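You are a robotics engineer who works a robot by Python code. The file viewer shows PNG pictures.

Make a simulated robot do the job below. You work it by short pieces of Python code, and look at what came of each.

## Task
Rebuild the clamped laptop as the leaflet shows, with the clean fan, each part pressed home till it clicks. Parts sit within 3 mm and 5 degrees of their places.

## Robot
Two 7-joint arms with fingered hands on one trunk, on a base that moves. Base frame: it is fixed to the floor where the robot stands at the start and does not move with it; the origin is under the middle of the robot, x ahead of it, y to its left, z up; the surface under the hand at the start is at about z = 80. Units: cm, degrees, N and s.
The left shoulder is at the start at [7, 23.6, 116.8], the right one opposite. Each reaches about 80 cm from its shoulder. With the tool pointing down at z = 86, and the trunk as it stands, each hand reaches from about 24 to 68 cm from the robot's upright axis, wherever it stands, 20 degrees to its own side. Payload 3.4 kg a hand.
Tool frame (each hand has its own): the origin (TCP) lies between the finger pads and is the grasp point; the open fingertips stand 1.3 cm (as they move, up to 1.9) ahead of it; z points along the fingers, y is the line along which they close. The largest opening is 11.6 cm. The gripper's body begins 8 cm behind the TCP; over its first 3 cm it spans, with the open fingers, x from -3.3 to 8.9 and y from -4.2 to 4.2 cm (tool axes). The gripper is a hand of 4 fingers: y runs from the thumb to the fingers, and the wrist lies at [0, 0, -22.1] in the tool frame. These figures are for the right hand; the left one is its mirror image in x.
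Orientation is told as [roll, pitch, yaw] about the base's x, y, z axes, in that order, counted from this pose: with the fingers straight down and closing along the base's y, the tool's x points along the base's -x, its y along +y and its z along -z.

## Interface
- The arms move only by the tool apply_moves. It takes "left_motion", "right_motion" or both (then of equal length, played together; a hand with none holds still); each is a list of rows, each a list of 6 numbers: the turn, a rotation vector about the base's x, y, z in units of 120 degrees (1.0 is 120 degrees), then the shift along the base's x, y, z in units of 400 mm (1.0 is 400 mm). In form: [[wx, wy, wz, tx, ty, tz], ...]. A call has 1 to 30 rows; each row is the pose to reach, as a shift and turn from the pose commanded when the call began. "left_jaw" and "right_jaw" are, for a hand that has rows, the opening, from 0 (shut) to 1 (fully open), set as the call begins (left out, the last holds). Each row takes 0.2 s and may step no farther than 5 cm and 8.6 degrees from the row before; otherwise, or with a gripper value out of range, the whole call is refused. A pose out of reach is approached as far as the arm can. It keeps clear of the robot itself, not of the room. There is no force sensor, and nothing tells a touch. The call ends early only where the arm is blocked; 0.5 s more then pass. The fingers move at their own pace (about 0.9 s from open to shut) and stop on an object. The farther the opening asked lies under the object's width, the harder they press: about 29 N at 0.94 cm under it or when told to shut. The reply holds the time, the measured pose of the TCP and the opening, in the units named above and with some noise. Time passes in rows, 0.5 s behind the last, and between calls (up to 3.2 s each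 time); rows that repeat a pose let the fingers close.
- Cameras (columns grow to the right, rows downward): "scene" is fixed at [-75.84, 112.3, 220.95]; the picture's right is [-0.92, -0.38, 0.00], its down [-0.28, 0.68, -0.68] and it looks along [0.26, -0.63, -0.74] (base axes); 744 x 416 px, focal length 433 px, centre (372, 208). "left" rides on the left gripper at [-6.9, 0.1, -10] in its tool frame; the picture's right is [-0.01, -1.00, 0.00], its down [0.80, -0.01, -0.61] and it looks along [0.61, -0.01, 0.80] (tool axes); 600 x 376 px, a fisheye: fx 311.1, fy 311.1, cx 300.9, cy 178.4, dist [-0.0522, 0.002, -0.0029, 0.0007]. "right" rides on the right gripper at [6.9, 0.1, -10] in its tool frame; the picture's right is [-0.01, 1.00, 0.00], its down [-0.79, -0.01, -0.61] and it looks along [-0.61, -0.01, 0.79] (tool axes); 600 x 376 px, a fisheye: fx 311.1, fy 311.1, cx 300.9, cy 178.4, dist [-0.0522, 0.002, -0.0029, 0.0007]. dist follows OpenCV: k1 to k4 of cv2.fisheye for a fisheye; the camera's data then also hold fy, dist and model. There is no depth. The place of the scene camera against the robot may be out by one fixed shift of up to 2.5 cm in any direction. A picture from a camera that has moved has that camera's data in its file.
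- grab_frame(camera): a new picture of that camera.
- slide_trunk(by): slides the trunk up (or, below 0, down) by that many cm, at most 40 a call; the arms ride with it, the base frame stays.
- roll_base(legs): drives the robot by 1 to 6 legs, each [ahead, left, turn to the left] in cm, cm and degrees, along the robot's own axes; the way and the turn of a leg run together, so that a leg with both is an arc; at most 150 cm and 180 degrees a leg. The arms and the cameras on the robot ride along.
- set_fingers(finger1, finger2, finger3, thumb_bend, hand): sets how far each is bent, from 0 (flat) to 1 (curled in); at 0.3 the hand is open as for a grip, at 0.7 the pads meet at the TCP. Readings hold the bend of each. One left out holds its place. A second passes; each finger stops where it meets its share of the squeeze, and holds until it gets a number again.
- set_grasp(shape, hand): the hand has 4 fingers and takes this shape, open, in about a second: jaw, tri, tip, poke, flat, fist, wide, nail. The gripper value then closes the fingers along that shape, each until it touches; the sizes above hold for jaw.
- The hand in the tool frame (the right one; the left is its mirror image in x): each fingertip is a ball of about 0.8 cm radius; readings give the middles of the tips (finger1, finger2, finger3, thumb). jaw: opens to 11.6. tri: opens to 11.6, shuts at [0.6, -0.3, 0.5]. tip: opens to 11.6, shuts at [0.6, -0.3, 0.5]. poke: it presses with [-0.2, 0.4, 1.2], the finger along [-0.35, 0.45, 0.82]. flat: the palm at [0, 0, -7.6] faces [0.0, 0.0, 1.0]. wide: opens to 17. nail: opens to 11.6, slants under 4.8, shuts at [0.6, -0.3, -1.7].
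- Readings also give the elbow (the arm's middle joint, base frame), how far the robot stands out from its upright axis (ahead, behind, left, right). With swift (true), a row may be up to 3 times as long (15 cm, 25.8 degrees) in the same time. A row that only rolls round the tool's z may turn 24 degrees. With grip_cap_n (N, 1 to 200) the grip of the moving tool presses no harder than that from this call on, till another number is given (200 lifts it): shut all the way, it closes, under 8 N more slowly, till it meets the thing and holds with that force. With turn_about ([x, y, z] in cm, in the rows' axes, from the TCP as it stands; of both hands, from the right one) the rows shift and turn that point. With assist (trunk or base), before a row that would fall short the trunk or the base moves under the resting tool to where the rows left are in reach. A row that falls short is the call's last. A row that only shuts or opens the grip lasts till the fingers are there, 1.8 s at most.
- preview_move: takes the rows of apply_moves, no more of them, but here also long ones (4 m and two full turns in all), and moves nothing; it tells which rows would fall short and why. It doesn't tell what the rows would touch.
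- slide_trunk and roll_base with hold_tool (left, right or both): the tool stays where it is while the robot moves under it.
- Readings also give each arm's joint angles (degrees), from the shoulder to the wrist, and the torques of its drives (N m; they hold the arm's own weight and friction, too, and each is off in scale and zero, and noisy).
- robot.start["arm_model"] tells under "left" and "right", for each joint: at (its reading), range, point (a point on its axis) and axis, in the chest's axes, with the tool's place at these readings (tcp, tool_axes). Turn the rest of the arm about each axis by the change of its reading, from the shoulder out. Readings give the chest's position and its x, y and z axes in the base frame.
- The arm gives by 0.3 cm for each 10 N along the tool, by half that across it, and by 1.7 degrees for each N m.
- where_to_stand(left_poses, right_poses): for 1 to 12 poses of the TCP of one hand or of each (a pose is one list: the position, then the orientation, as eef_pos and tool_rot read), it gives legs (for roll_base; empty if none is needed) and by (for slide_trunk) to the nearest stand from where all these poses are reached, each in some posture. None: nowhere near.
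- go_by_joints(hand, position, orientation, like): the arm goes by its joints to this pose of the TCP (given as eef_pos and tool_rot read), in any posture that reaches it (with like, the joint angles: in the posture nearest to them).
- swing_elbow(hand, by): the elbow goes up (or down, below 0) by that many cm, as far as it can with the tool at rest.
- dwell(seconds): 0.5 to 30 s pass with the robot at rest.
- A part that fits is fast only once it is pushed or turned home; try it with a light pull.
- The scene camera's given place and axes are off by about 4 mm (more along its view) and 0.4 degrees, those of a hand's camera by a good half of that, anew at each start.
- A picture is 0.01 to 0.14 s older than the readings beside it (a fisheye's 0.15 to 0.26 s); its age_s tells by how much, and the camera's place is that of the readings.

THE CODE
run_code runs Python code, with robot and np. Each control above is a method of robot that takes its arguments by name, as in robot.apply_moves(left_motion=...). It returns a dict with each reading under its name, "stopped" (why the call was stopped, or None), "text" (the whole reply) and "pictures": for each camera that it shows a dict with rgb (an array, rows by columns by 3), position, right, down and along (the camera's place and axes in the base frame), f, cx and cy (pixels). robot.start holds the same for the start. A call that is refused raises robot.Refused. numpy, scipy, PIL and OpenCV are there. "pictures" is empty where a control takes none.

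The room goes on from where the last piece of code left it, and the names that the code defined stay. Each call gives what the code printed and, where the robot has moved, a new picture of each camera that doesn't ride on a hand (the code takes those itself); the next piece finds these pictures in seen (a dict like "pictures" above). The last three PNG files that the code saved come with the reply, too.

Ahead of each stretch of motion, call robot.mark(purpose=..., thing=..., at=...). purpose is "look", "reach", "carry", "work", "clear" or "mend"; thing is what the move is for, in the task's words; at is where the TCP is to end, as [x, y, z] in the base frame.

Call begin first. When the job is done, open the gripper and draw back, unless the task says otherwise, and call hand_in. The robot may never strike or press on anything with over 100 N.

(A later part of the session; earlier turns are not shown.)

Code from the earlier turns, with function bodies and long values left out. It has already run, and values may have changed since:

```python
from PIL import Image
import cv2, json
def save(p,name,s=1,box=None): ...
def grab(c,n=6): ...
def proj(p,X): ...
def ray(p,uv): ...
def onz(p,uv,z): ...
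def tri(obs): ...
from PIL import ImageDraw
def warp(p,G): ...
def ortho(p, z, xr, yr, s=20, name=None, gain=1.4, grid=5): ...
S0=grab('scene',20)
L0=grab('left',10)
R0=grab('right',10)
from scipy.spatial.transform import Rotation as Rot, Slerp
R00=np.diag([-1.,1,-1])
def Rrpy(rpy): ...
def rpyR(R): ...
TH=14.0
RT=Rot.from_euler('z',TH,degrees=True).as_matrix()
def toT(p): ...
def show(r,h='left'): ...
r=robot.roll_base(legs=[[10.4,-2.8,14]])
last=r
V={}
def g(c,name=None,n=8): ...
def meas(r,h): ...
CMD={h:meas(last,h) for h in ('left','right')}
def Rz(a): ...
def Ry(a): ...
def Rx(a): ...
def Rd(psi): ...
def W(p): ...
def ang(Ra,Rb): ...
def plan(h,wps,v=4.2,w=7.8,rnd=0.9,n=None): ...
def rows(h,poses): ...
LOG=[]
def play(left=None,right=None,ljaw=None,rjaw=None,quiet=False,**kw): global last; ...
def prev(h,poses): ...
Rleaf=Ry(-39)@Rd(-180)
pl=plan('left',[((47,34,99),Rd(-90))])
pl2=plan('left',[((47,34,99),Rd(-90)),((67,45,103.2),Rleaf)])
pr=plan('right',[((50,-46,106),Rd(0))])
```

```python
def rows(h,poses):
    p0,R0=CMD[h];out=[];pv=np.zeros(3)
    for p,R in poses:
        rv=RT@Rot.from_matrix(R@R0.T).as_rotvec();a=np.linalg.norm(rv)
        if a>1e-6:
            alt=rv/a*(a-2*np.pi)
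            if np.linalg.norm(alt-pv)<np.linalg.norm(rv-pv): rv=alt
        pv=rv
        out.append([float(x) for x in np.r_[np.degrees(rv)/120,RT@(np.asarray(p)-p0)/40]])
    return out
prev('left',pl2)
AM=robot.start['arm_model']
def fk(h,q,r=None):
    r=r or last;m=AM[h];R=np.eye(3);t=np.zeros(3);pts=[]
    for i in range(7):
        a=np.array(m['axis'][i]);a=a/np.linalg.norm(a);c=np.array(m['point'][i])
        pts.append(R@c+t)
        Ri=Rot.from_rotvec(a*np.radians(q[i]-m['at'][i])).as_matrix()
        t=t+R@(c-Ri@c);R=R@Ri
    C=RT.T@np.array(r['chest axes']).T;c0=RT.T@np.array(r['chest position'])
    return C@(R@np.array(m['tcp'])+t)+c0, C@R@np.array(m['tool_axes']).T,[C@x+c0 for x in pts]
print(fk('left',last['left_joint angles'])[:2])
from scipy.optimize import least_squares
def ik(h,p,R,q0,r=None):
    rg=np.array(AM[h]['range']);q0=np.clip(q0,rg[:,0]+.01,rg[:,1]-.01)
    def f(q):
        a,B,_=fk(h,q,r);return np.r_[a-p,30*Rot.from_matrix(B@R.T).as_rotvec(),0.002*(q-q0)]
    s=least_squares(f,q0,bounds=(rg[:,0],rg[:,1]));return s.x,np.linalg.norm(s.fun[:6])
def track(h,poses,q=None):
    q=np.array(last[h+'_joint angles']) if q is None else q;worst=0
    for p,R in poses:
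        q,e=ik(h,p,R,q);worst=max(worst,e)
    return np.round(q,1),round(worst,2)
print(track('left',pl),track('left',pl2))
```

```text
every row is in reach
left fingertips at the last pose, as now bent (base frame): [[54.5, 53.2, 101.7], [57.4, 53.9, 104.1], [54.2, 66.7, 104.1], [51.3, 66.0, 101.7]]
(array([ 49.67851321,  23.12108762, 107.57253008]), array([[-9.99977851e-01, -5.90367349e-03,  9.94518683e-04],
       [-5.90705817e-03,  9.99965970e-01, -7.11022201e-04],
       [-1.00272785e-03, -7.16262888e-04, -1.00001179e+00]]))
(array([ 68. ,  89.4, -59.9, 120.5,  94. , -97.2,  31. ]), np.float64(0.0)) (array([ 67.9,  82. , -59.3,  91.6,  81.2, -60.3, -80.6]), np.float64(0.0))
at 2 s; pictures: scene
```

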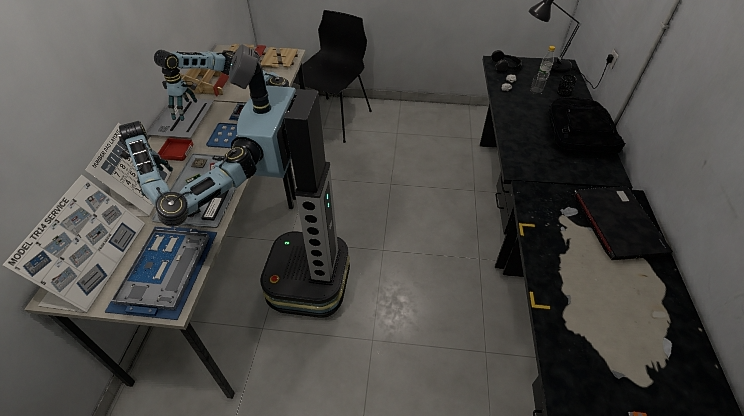

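```python
robot.mark(purpose='look',thing='laptop seats and leaflet',at=W((47,34,99)))
pr=plan('right',[((52,-48,106),Rd(0))],n=len(pl))
r=play(left=pl,right=pr)
g('left','L2');g('right','R2')
def pic(p,name,s=2,box=None,gain=1.4): save(dict(rgb=np.clip(p['rgb']*gain,0,255)),name,s,box)
pic(V['L2'],'l.png',2.4);pic(V['R2'],'r.png',2)
ortho(V['L2'],82,(30,62),(25,66),30,'s.png')
```

```text
t 6.0 stopped None | posT [47.03 33.93 98.99] rpyT [  0.2   0.3 -90. ] w 11.55
  q [73.8, 90.4, -65.7, 121.5, 93.9, -96.8, 31.2] tq [8.53, 2.0, 4.16, -0.28, 0.1, -0.07, -0.02] tips [[-1.87, 6.6, 0.52], [1.84, 6.5, 0.53], [1.88, -6.59, 0.47], [-1.89, -6.65, 0.51]]
  err [ 0.03 -0.07 -0.01] [ 0.3 -0.2 -0. ]
t 6.0 stopped None | posT [ 51.97 -47.95 105.98] rpyT [ 0.2  0.1 -0.1] w 11.6
  q [100.5, 82.4, -81.7, 99.7, 94.9, -108.2, -71.4] tq [7.87, -1.57, 6.27, -0.13, -0.1, 0.05, 0.08] tips [[1.94, 6.63, 0.46], [-1.98, 6.67, 0.43], [-1.87, -6.55, 0.52], [1.97, -6.65, 0.49]]
  err [-0.03  0.05 -0.02] [ 0.2  0.1 -0.1]
at 6 s; pictures: scene, l.png, r.png, s.png
```

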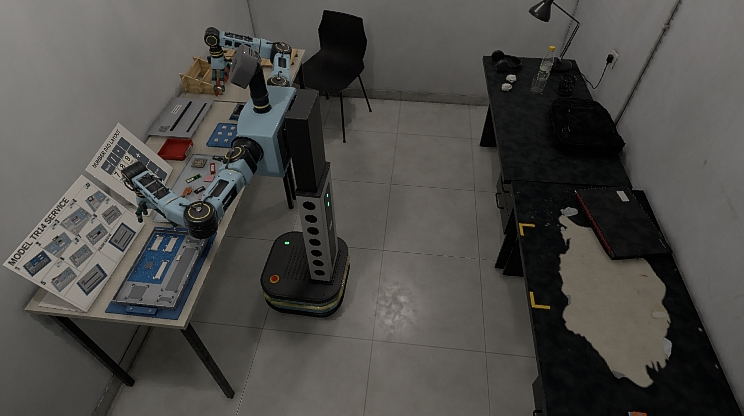

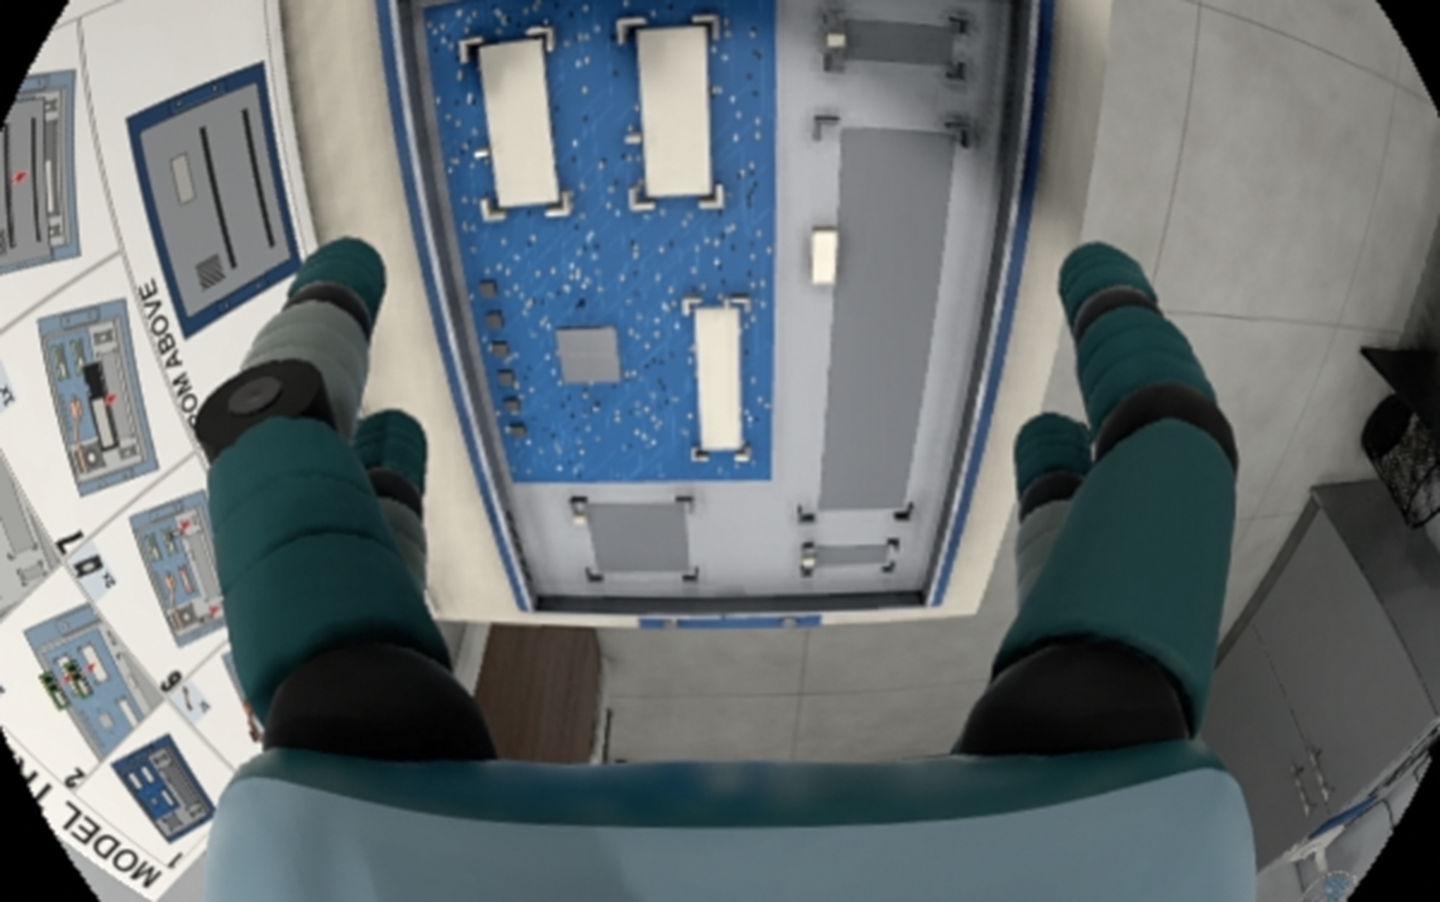

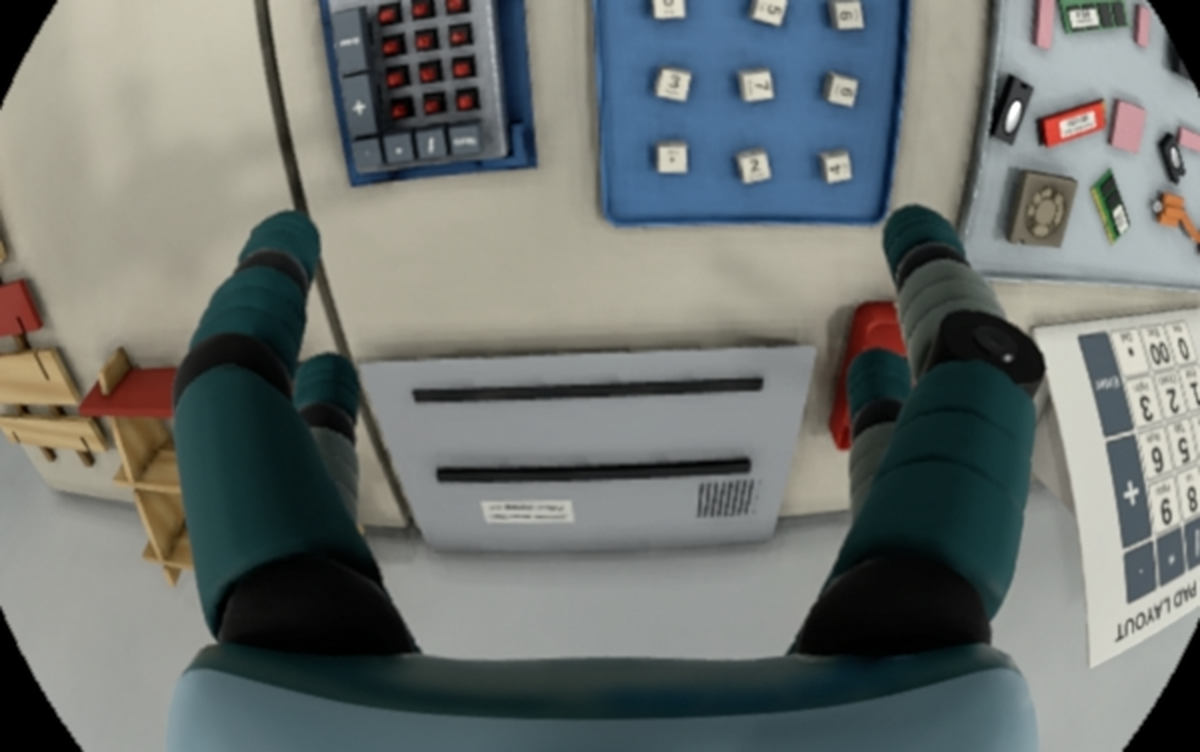

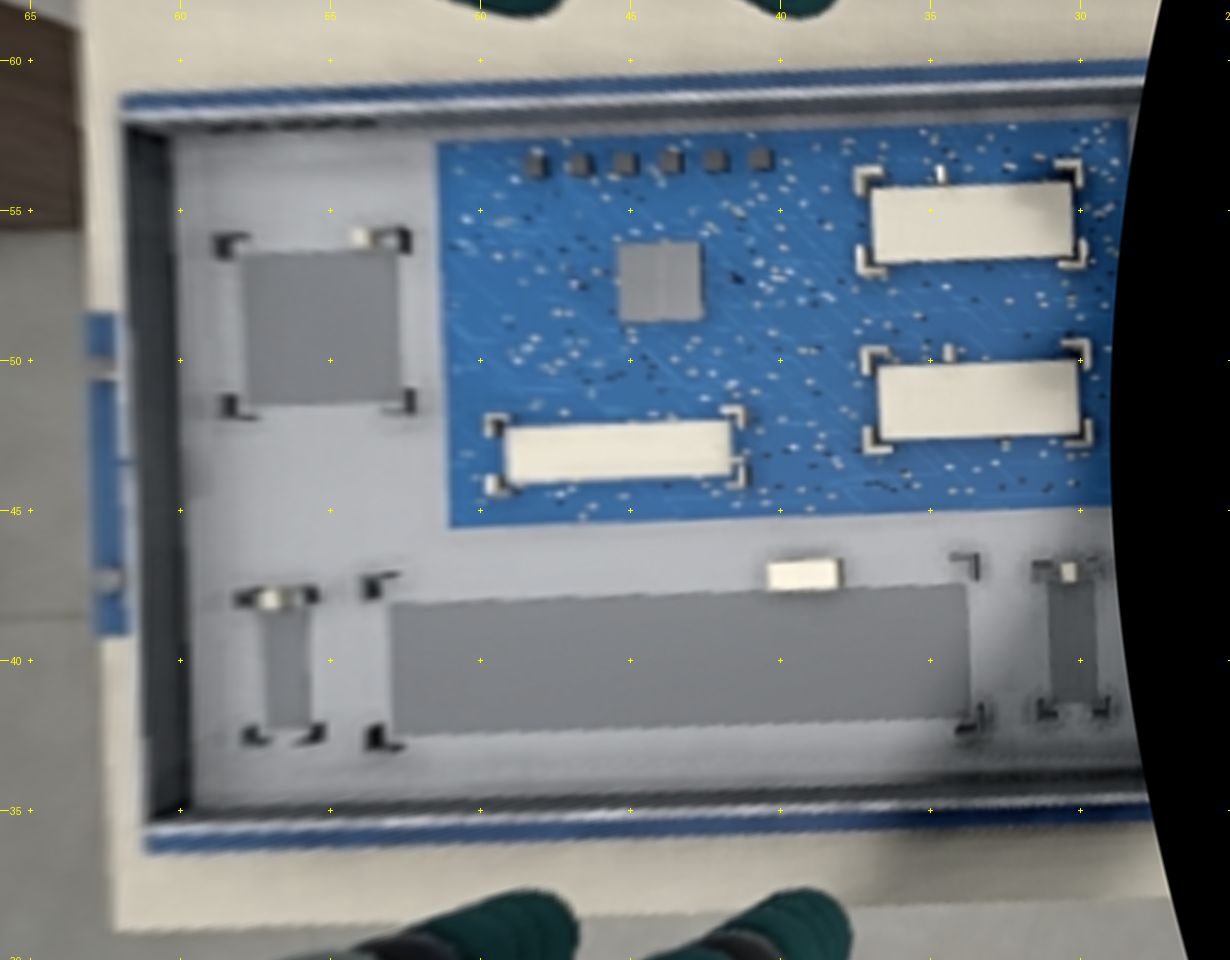

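```python
robot.mark(purpose='look',thing='leaflet',at=W((67,44,103.2)))
pl=plan('left',[((67,44,103.2),Rleaf)])
r=play(left=pl)
g('left','L3',12)
im=Image.fromarray(np.clip(V['L3']['rgb']*1.2,0,255).astype(np.uint8)).rotate(180).resize((1500,940),Image.LANCZOS);im.save('l.png')
```

```text
t 9.5 stopped None | posT [ 66.95  44.12 103.22] rpyT [-1.000e-01  3.880e+01  1.799e+02] w 11.55
  q [70.2, 82.9, -62.0, 93.8, 81.0, -60.1, -78.8] tq [11.92, 2.74, 4.91, 0.84, -0.13, 0.54, -0.04] tips [[-1.87, 6.6, 0.52], [1.84, 6.5, 0.53], [1.88, -6.59, 0.47], [-1.89, -6.65, 0.51]]
  err [-0.05  0.12  0.02] [ 0.1  0.2 -0. ]
at 9 s; pictures: scene, l.png
```

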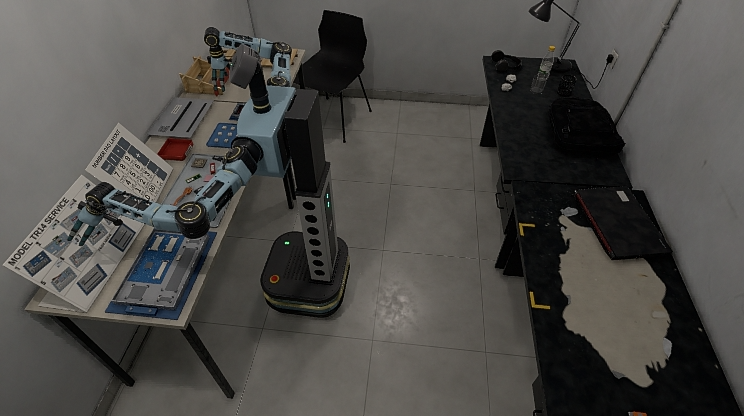

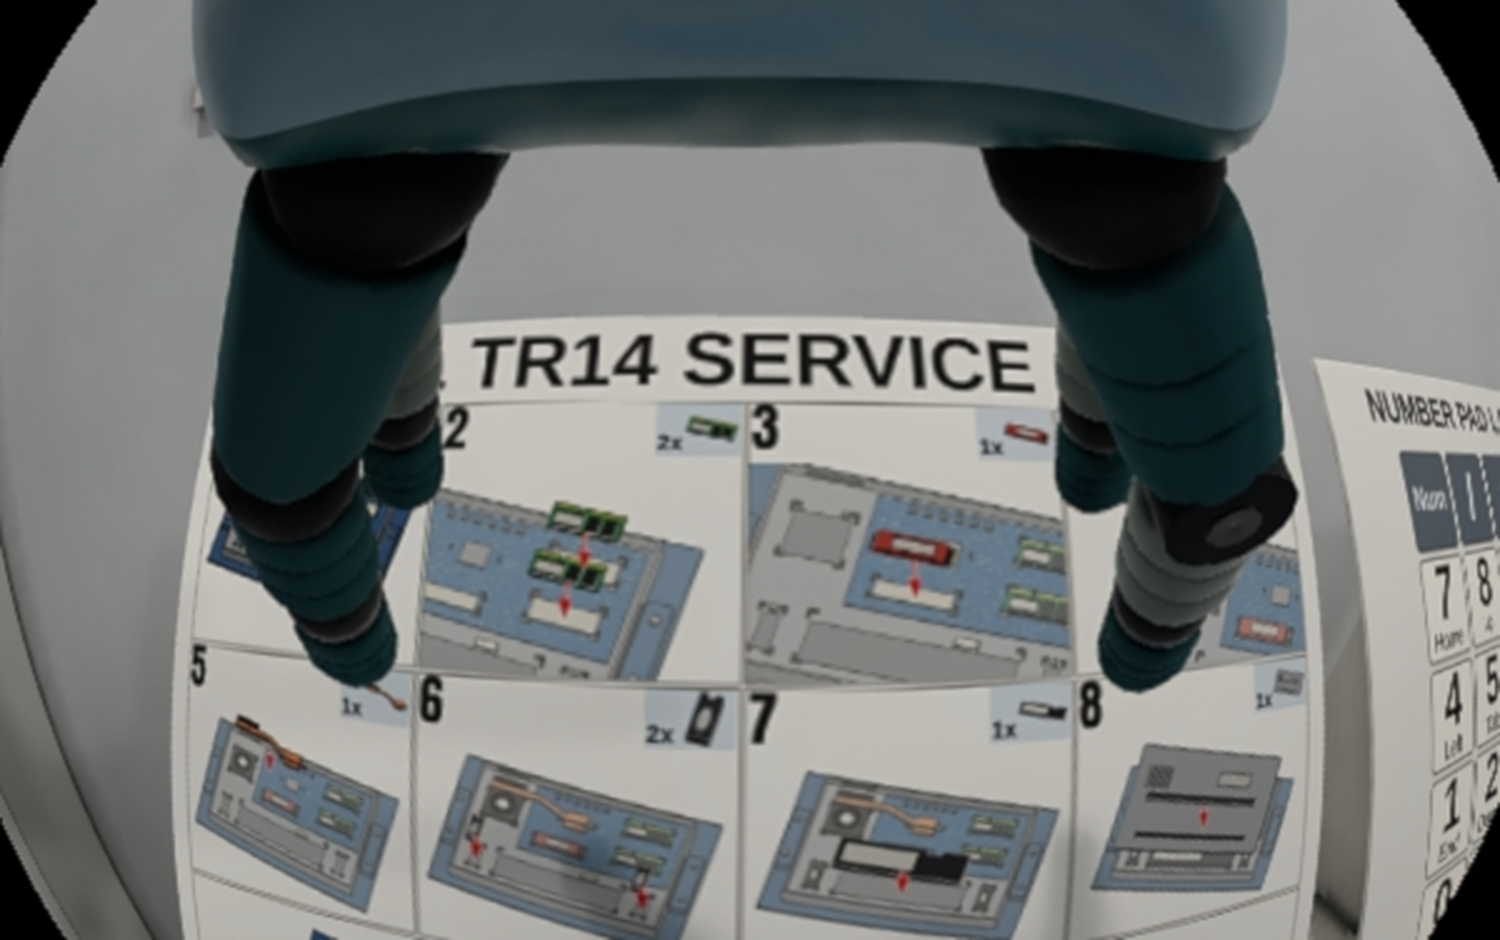

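```python
im=Image.fromarray(np.clip(V['L3']['rgb']*1.3,0,255).astype(np.uint8)).rotate(180)
im.crop((165,155,435,280)).resize((1620,750),Image.LANCZOS).save('l.png')
im.crop((70,262,300,376)).resize((1610,798),Image.LANCZOS).save('r.png')
im.crop((295,262,530,376)).resize((1645,798),Image.LANCZOS).save('s.png')
```

```text
at 9 s; pictures: l.png, r.png, s.png
```

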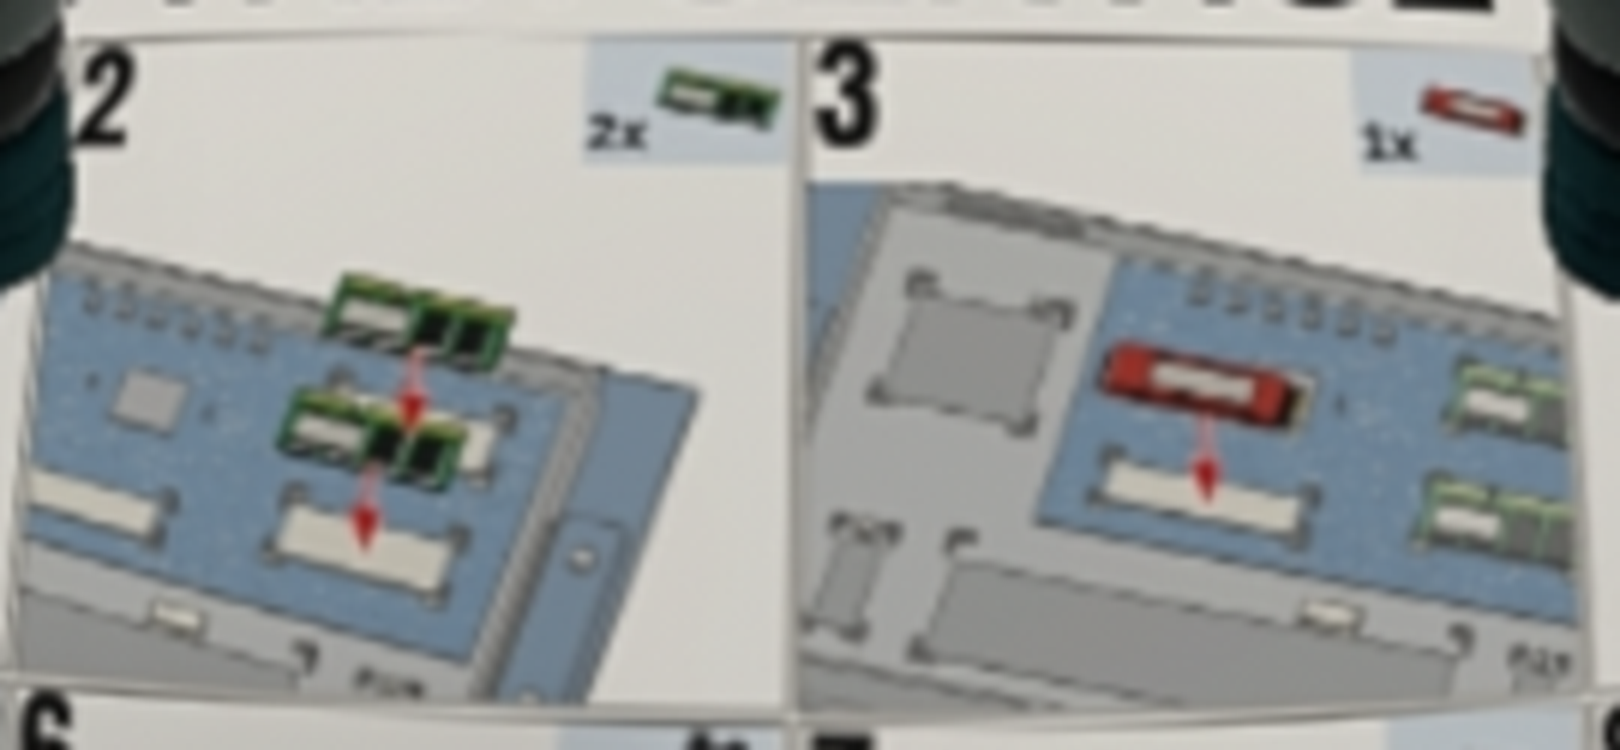

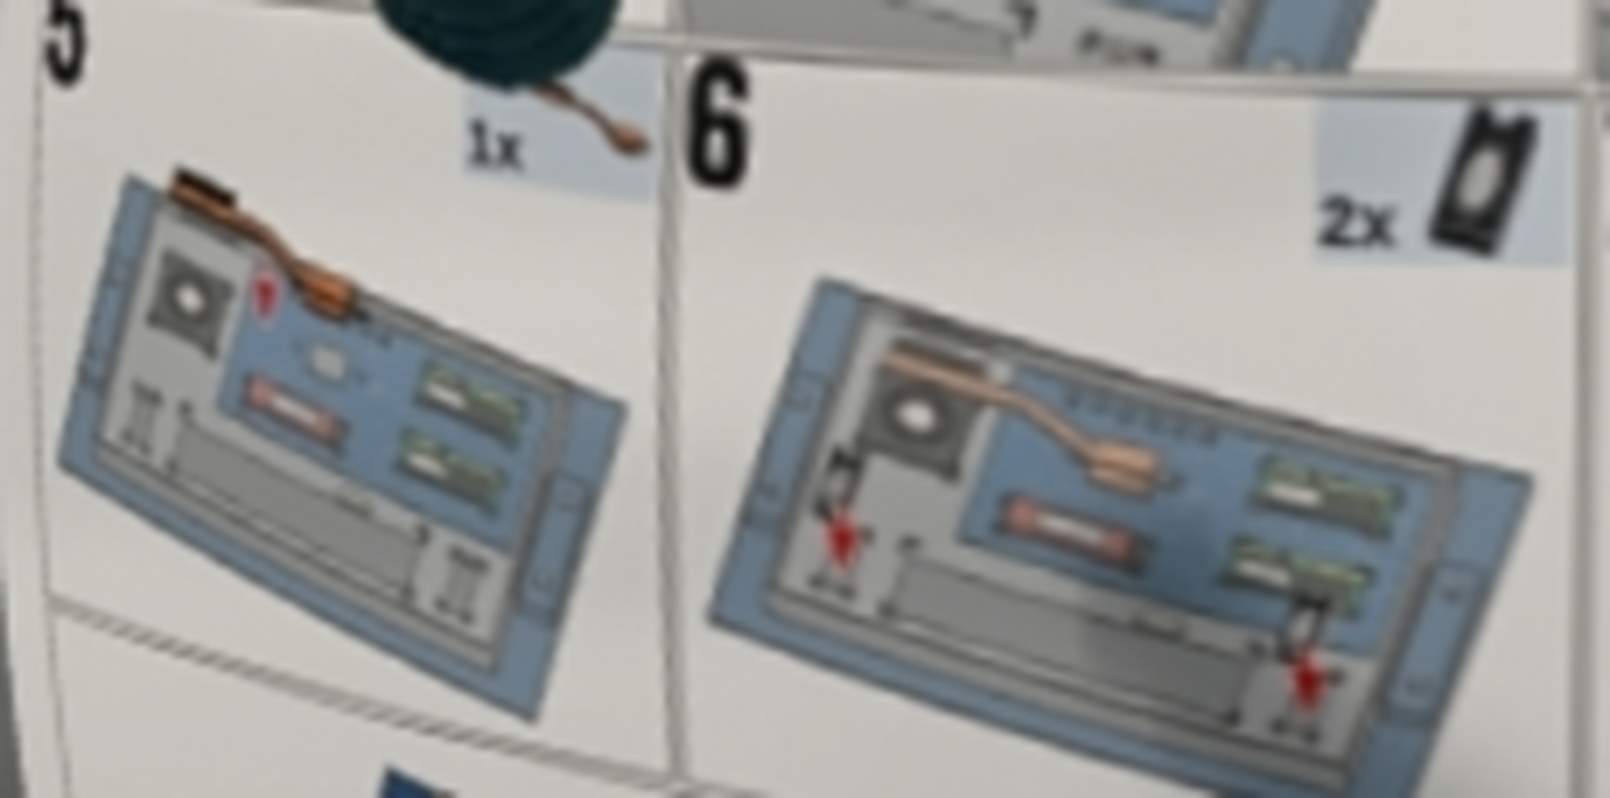

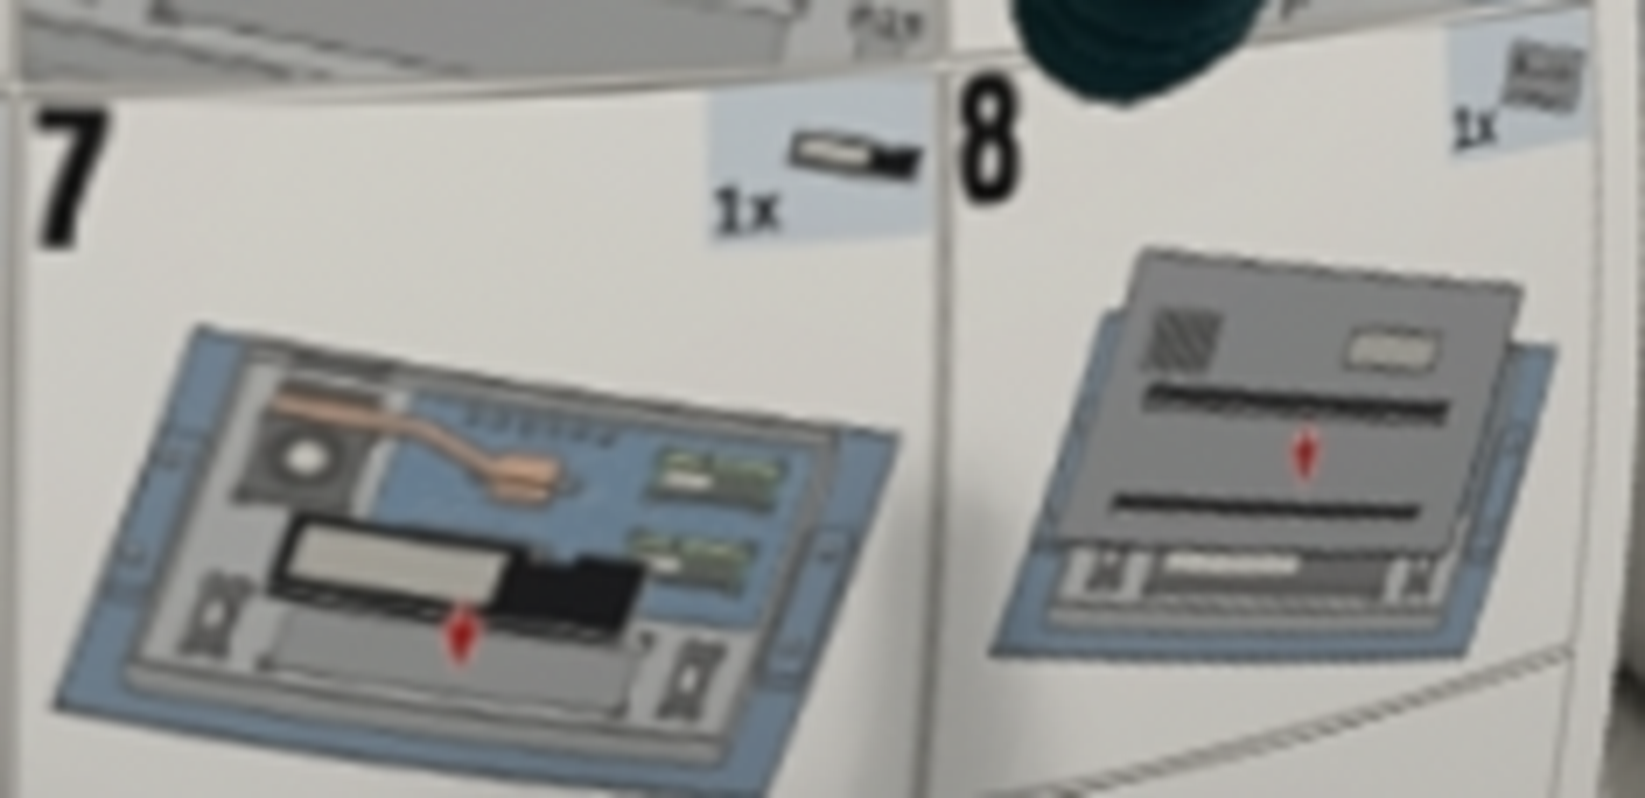

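```python
robot.mark(purpose='reach',thing='memory module',at=W((46,37,92)))
pl=plan('left',[((46,37,92),Rd(-180))])
r=play(left=pl)
g('left','L4',10)
def picr(p,name,s=2.5,box=None,gain=1.3):
    im=Image.fromarray(np.clip(p['rgb']*gain,0,255).astype(np.uint8))
    if box: im=im.crop(box)
    im.rotate(180).resize((int(im.width*s),int(im.height*s)),Image.LANCZOS).save(name)
picr(V['L4'],'l.png')
ortho(V['L4'],82,(39,62),(25,62),40,'s.png',gain=1.2)
```

```text
t 11.6 stopped None | posT [46.15 36.99 91.97] rpyT [  0.    0.2 180. ] w 11.55
  q [60.2, 95.7, -66.7, 120.2, 89.2, -82.8, -65.0] tq [6.81, 3.96, 4.13, 0.02, -0.06, 0.03, 0.02] tips [[-1.87, 6.6, 0.52], [1.84, 6.5, 0.53], [1.88, -6.59, 0.47], [-1.89, -6.65, 0.51]]
  err [ 0.15 -0.01 -0.03] [ 0.  -0.2 -0. ]
at 12 s; pictures: scene, l.png, s.png
```

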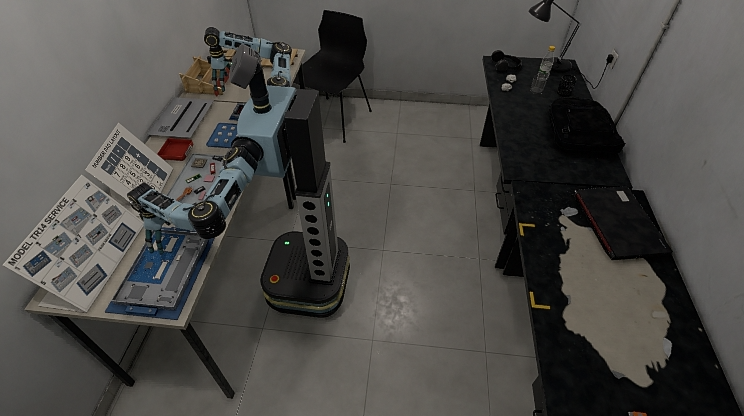

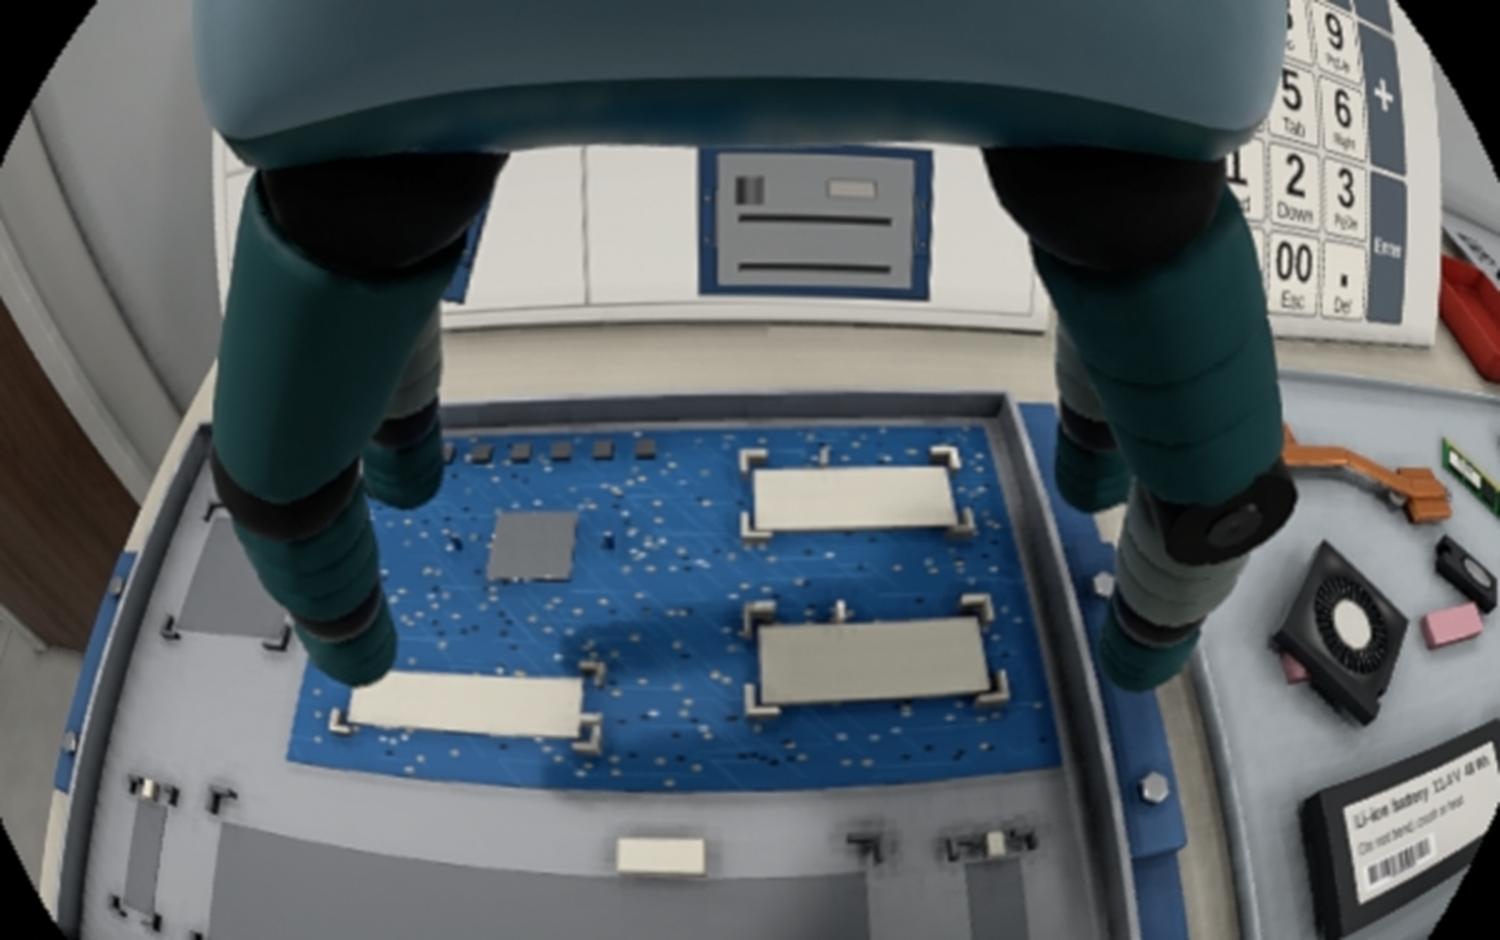

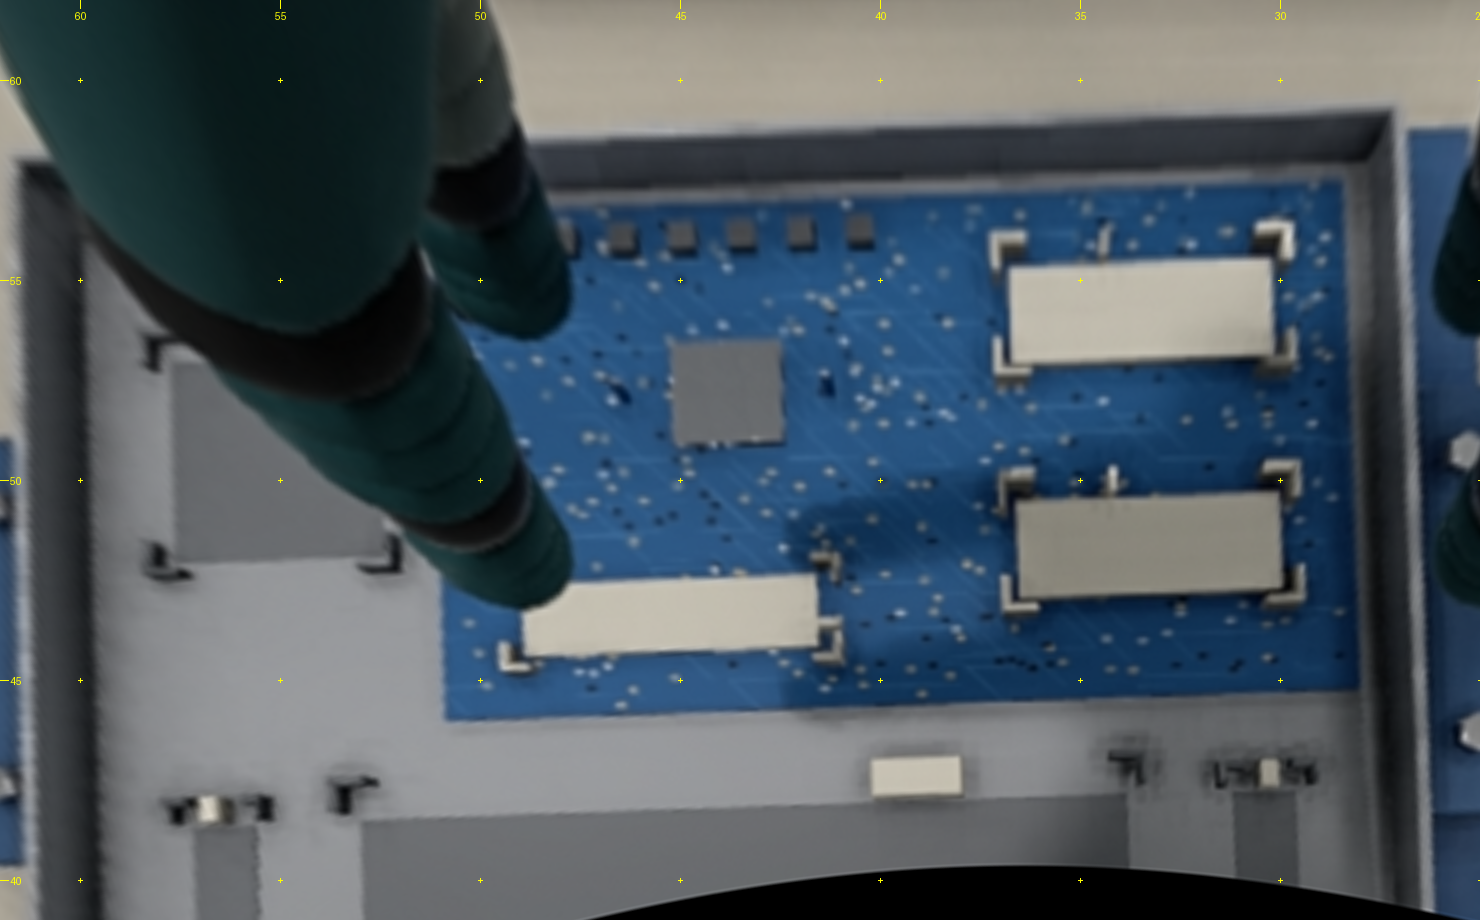

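```python
robot.mark(purpose='reach',thing='memory module',at=W((46,-4,96)))
pl=plan('left',[((46,-4,96),Rd(-180))])
print(track('left',pl))
r=play(left=pl)
g('left','L5',10)
picr(V['L5'],'l.png')
ortho(V['L5'],82,(39,66),(-24,22),33,'s.png',gain=1.3)
```

```text
(array([  74.9,   18.1,  -74.1,  111.1,   80.3, -105.2,   -0.6]), np.float64(0.0))
t 15.1 stopped None | posT [45.96 -3.81 95.83] rpyT [0.0e+00 1.0e-01 1.8e+02] w 11.55
  q [81.2, 19.7, -79.3, 112.2, 84.8, -100.1, 1.1] tq [14.47, 0.1, 4.01, 0.99, 0.08, -0.02, -0.1] tips [[-1.87, 6.6, 0.52], [1.84, 6.5, 0.53], [1.88, -6.59, 0.47], [-1.89, -6.65, 0.51]]
  err [-0.04  0.19 -0.17] [ 0.  -0.1 -0. ]
at 15 s; pictures: scene, l.png, s.png
```

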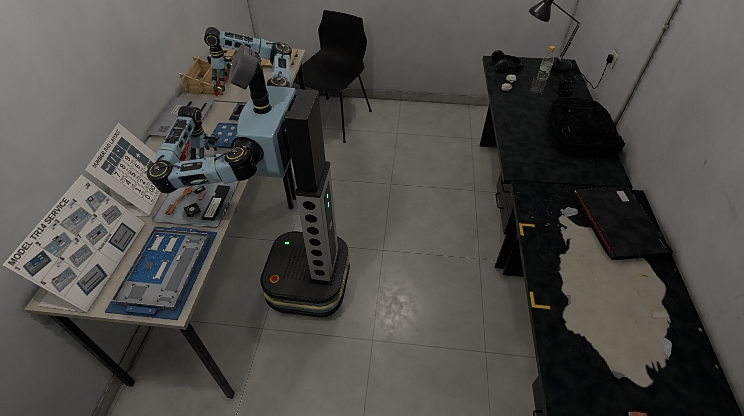

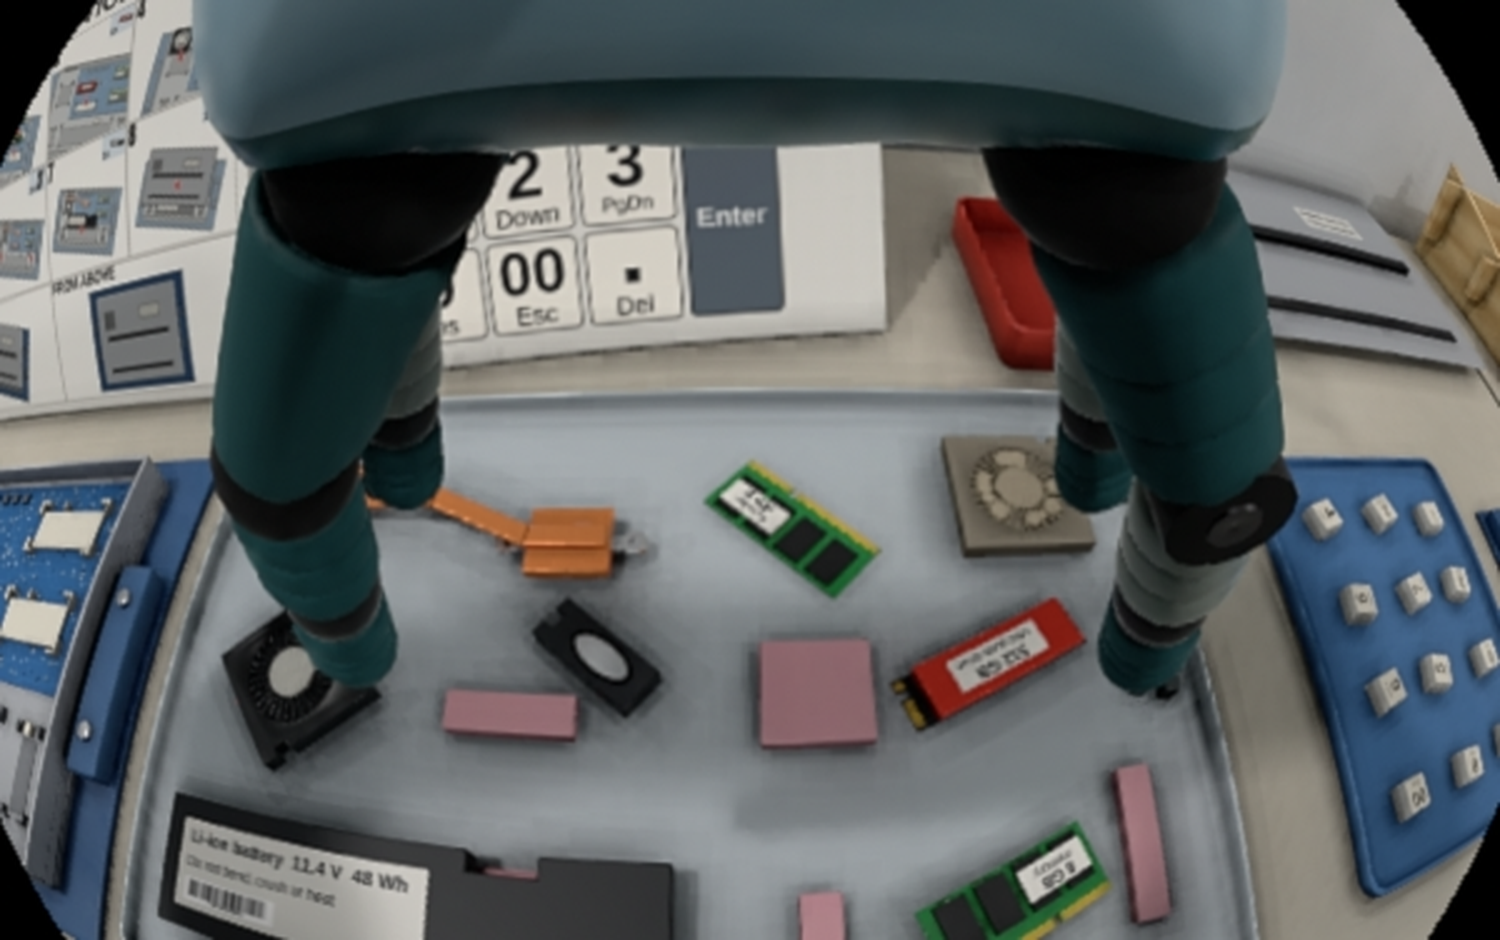

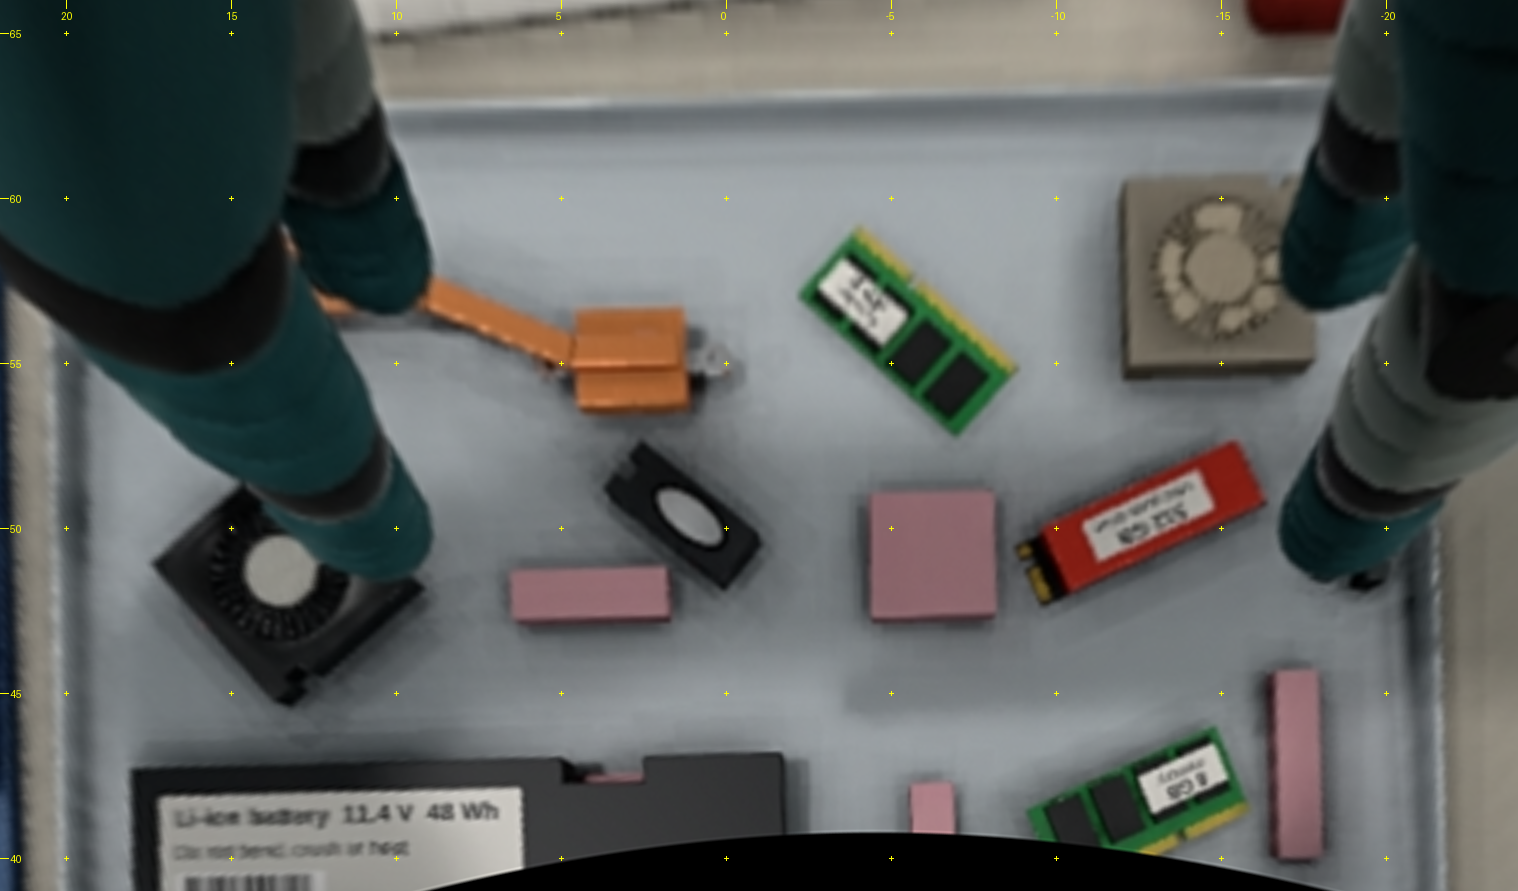

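```python
# nominal mount of left camera in tool frame from picture data
def mount(p,r,h='left'):
    t,R=meas(r,h);return R.T@(p['position']-t),R.T@np.stack([p['right'],p['down'],p['along']],1)
ms=[mount(V[k],r_) for k,r_ in (('L2',LOG[0]),('L3',LOG[1]),('L4',LOG[2]),('L5',LOG[3]))]
for m in ms: print(np.round(m[0],3),np.round(m[1].T,4).tolist())
mt=np.mean([m[0] for m in ms],0);mR=Rot.from_matrix([m[1] for m in ms]).mean().as_matrix()
def toolcam(p,t=None,R=None):
    t=mt if t is None else t;R=mR if R is None else R
    q=dict(p);q['position']=t;q['right'],q['down'],q['along']=R.T;return q
def sphere_outline(p,c,rad,n=60):
    d=np.array(c)-p['position'];D=np.linalg.norm(d);d/=D
    a=np.cross(d,p['down']);a/=np.linalg.norm(a);b=np.cross(d,a)
    t=np.linspace(0,2*np.pi,n);k=rad/D
    return np.array(c)-d*rad*k+rad*np.sqrt(1-k*k)*(np.outer(np.cos(t),a)+np.outer(np.sin(t),b))
def overlay(p,polys,name=None,box=None,s=6,gain=1.3,rot=True,dots=False):
    if box is None:
        uv=np.vstack([proj(p,x) for x in polys]);lo=uv.min(0)-14;hi=uv.max(0)+14
        box=(int(max(lo[0],0)),int(max(lo[1],0)),int(min(hi[0],600)),int(min(hi[1],376)))
    im=Image.fromarray(np.clip(p['rgb']*gain,0,255).astype(np.uint8)).crop(box)
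    im=im.resize((int(im.width*s),int(im.height*s)),Image.BICUBIC);D=ImageDraw.Draw(im)
    cols=[(255,0,0),(0,255,0),(255,255,0),(0,255,255),(255,0,255)]
    for i,x in enumerate(polys):
        uv=(proj(p,x)-np.array(box[:2])+PIX)*s
        if dots or len(uv)==1:
            for u in uv: D.ellipse([u[0]-1.5,u[1]-1.5,u[0]+1.5,u[1]+1.5],fill=cols[i%5])
        else: D.line([tuple(u) for u in uv],fill=cols[i%5],width=1)
    if rot: im=im.rotate(180)
    if name: im.save(name)
    return im
PIX=0.5
tips=np.array(last['left_fingertips'])
q=toolcam(V['L2'])
a=overlay(q,[sphere_outline(q,c,0.8) for c in tips],box=(110,85,200,220),s=7,gain=2,rot=False)
b=overlay(q,[sphere_outline(q,c,0.8) for c in tips],box=(405,85,495,220),s=7,gain=2,rot=False)
def hcat(ims,name):
    I=Image.new('RGB',(sum(i.width for i in ims),max(i.height for i in ims)));x=0
    for i in ims:I.paste(i,(x,0));x+=i.width
    I.save(name);return I
hcat([a,b],'l.png')
# board height by photo-consistency
def ogray(p,z,xr,yr,s=20):
    xs=xr[1]-(np.arange(int((xr[1]-xr[0])*s))+.5)/s;ys=yr[1]-(np.arange(int((yr[1]-yr[0])*s))+.5)/s
    X,Y=np.meshgrid(xs,ys,indexing='ij');return warp(p,np.stack([X,Y,np.full_like(X,z)],-1)).mean(-1).astype(np.float32)
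for z in (81,81.5,82,82.5):
    A=ogray(V['L4'],z,(48.5,55),(37.5,42));out=[]
    for k in ('L0','L1','L2'):
        B=ogray(V[k],z,(47,56.5),(36,43.5));m=cv2.matchTemplate(B,A,cv2.TM_CCOEFF_NORMED);_,mx,_,loc=cv2.minMaxLoc(m)
        out.append((k,round(mx,2),-(loc[1]-30)/20,-(loc[0]-30)/20))
    print(z,out)
```

```text
[ -6.857  -0.07  -10.066] [[-0.0117, -0.9999, -0.0015], [0.7942, -0.0084, -0.6076], [0.6074, -0.0082, 0.7943]]
[-6.969  0.052 -9.953] [[-0.0072, -0.9999, -0.0001], [0.795, -0.0057, -0.6065], [0.6065, -0.0044, 0.7951]]
[ -7.144   0.148 -10.125] [[-0.0109, -0.9999, -0.0001], [0.7956, -0.0086, -0.6057], [0.6057, -0.0067, 0.7956]]
[ -6.841   0.227 -10.122] [[-0.0106, -0.9999, -0.0008], [0.7943, -0.008, -0.6076], [0.6076, -0.0071, 0.7943]]
81 [('L0', 0.29, 0.0, 0.75), ('L1', 0.36, -0.2, 0.5), ('L2', 0.4, 0.05, 0.4)]
81.5 [('L0', 0.3, 0.3, 0.45), ('L1', 0.37, 0.2, 0.35), ('L2', 0.41, 0.25, 0.25)]
82 [('L0', 0.34, 0.65, 0.15), ('L1', 0.4, 0.6, 0.2), ('L2', 0.43, 0.5, 0.1)]
82.5 [('L0', 0.38, 1.0, -0.15), ('L1', 0.41, 0.95, 0.05), ('L2', 0.48, 0.7, -0.1)]
at 15 s; pictures: l.png
```

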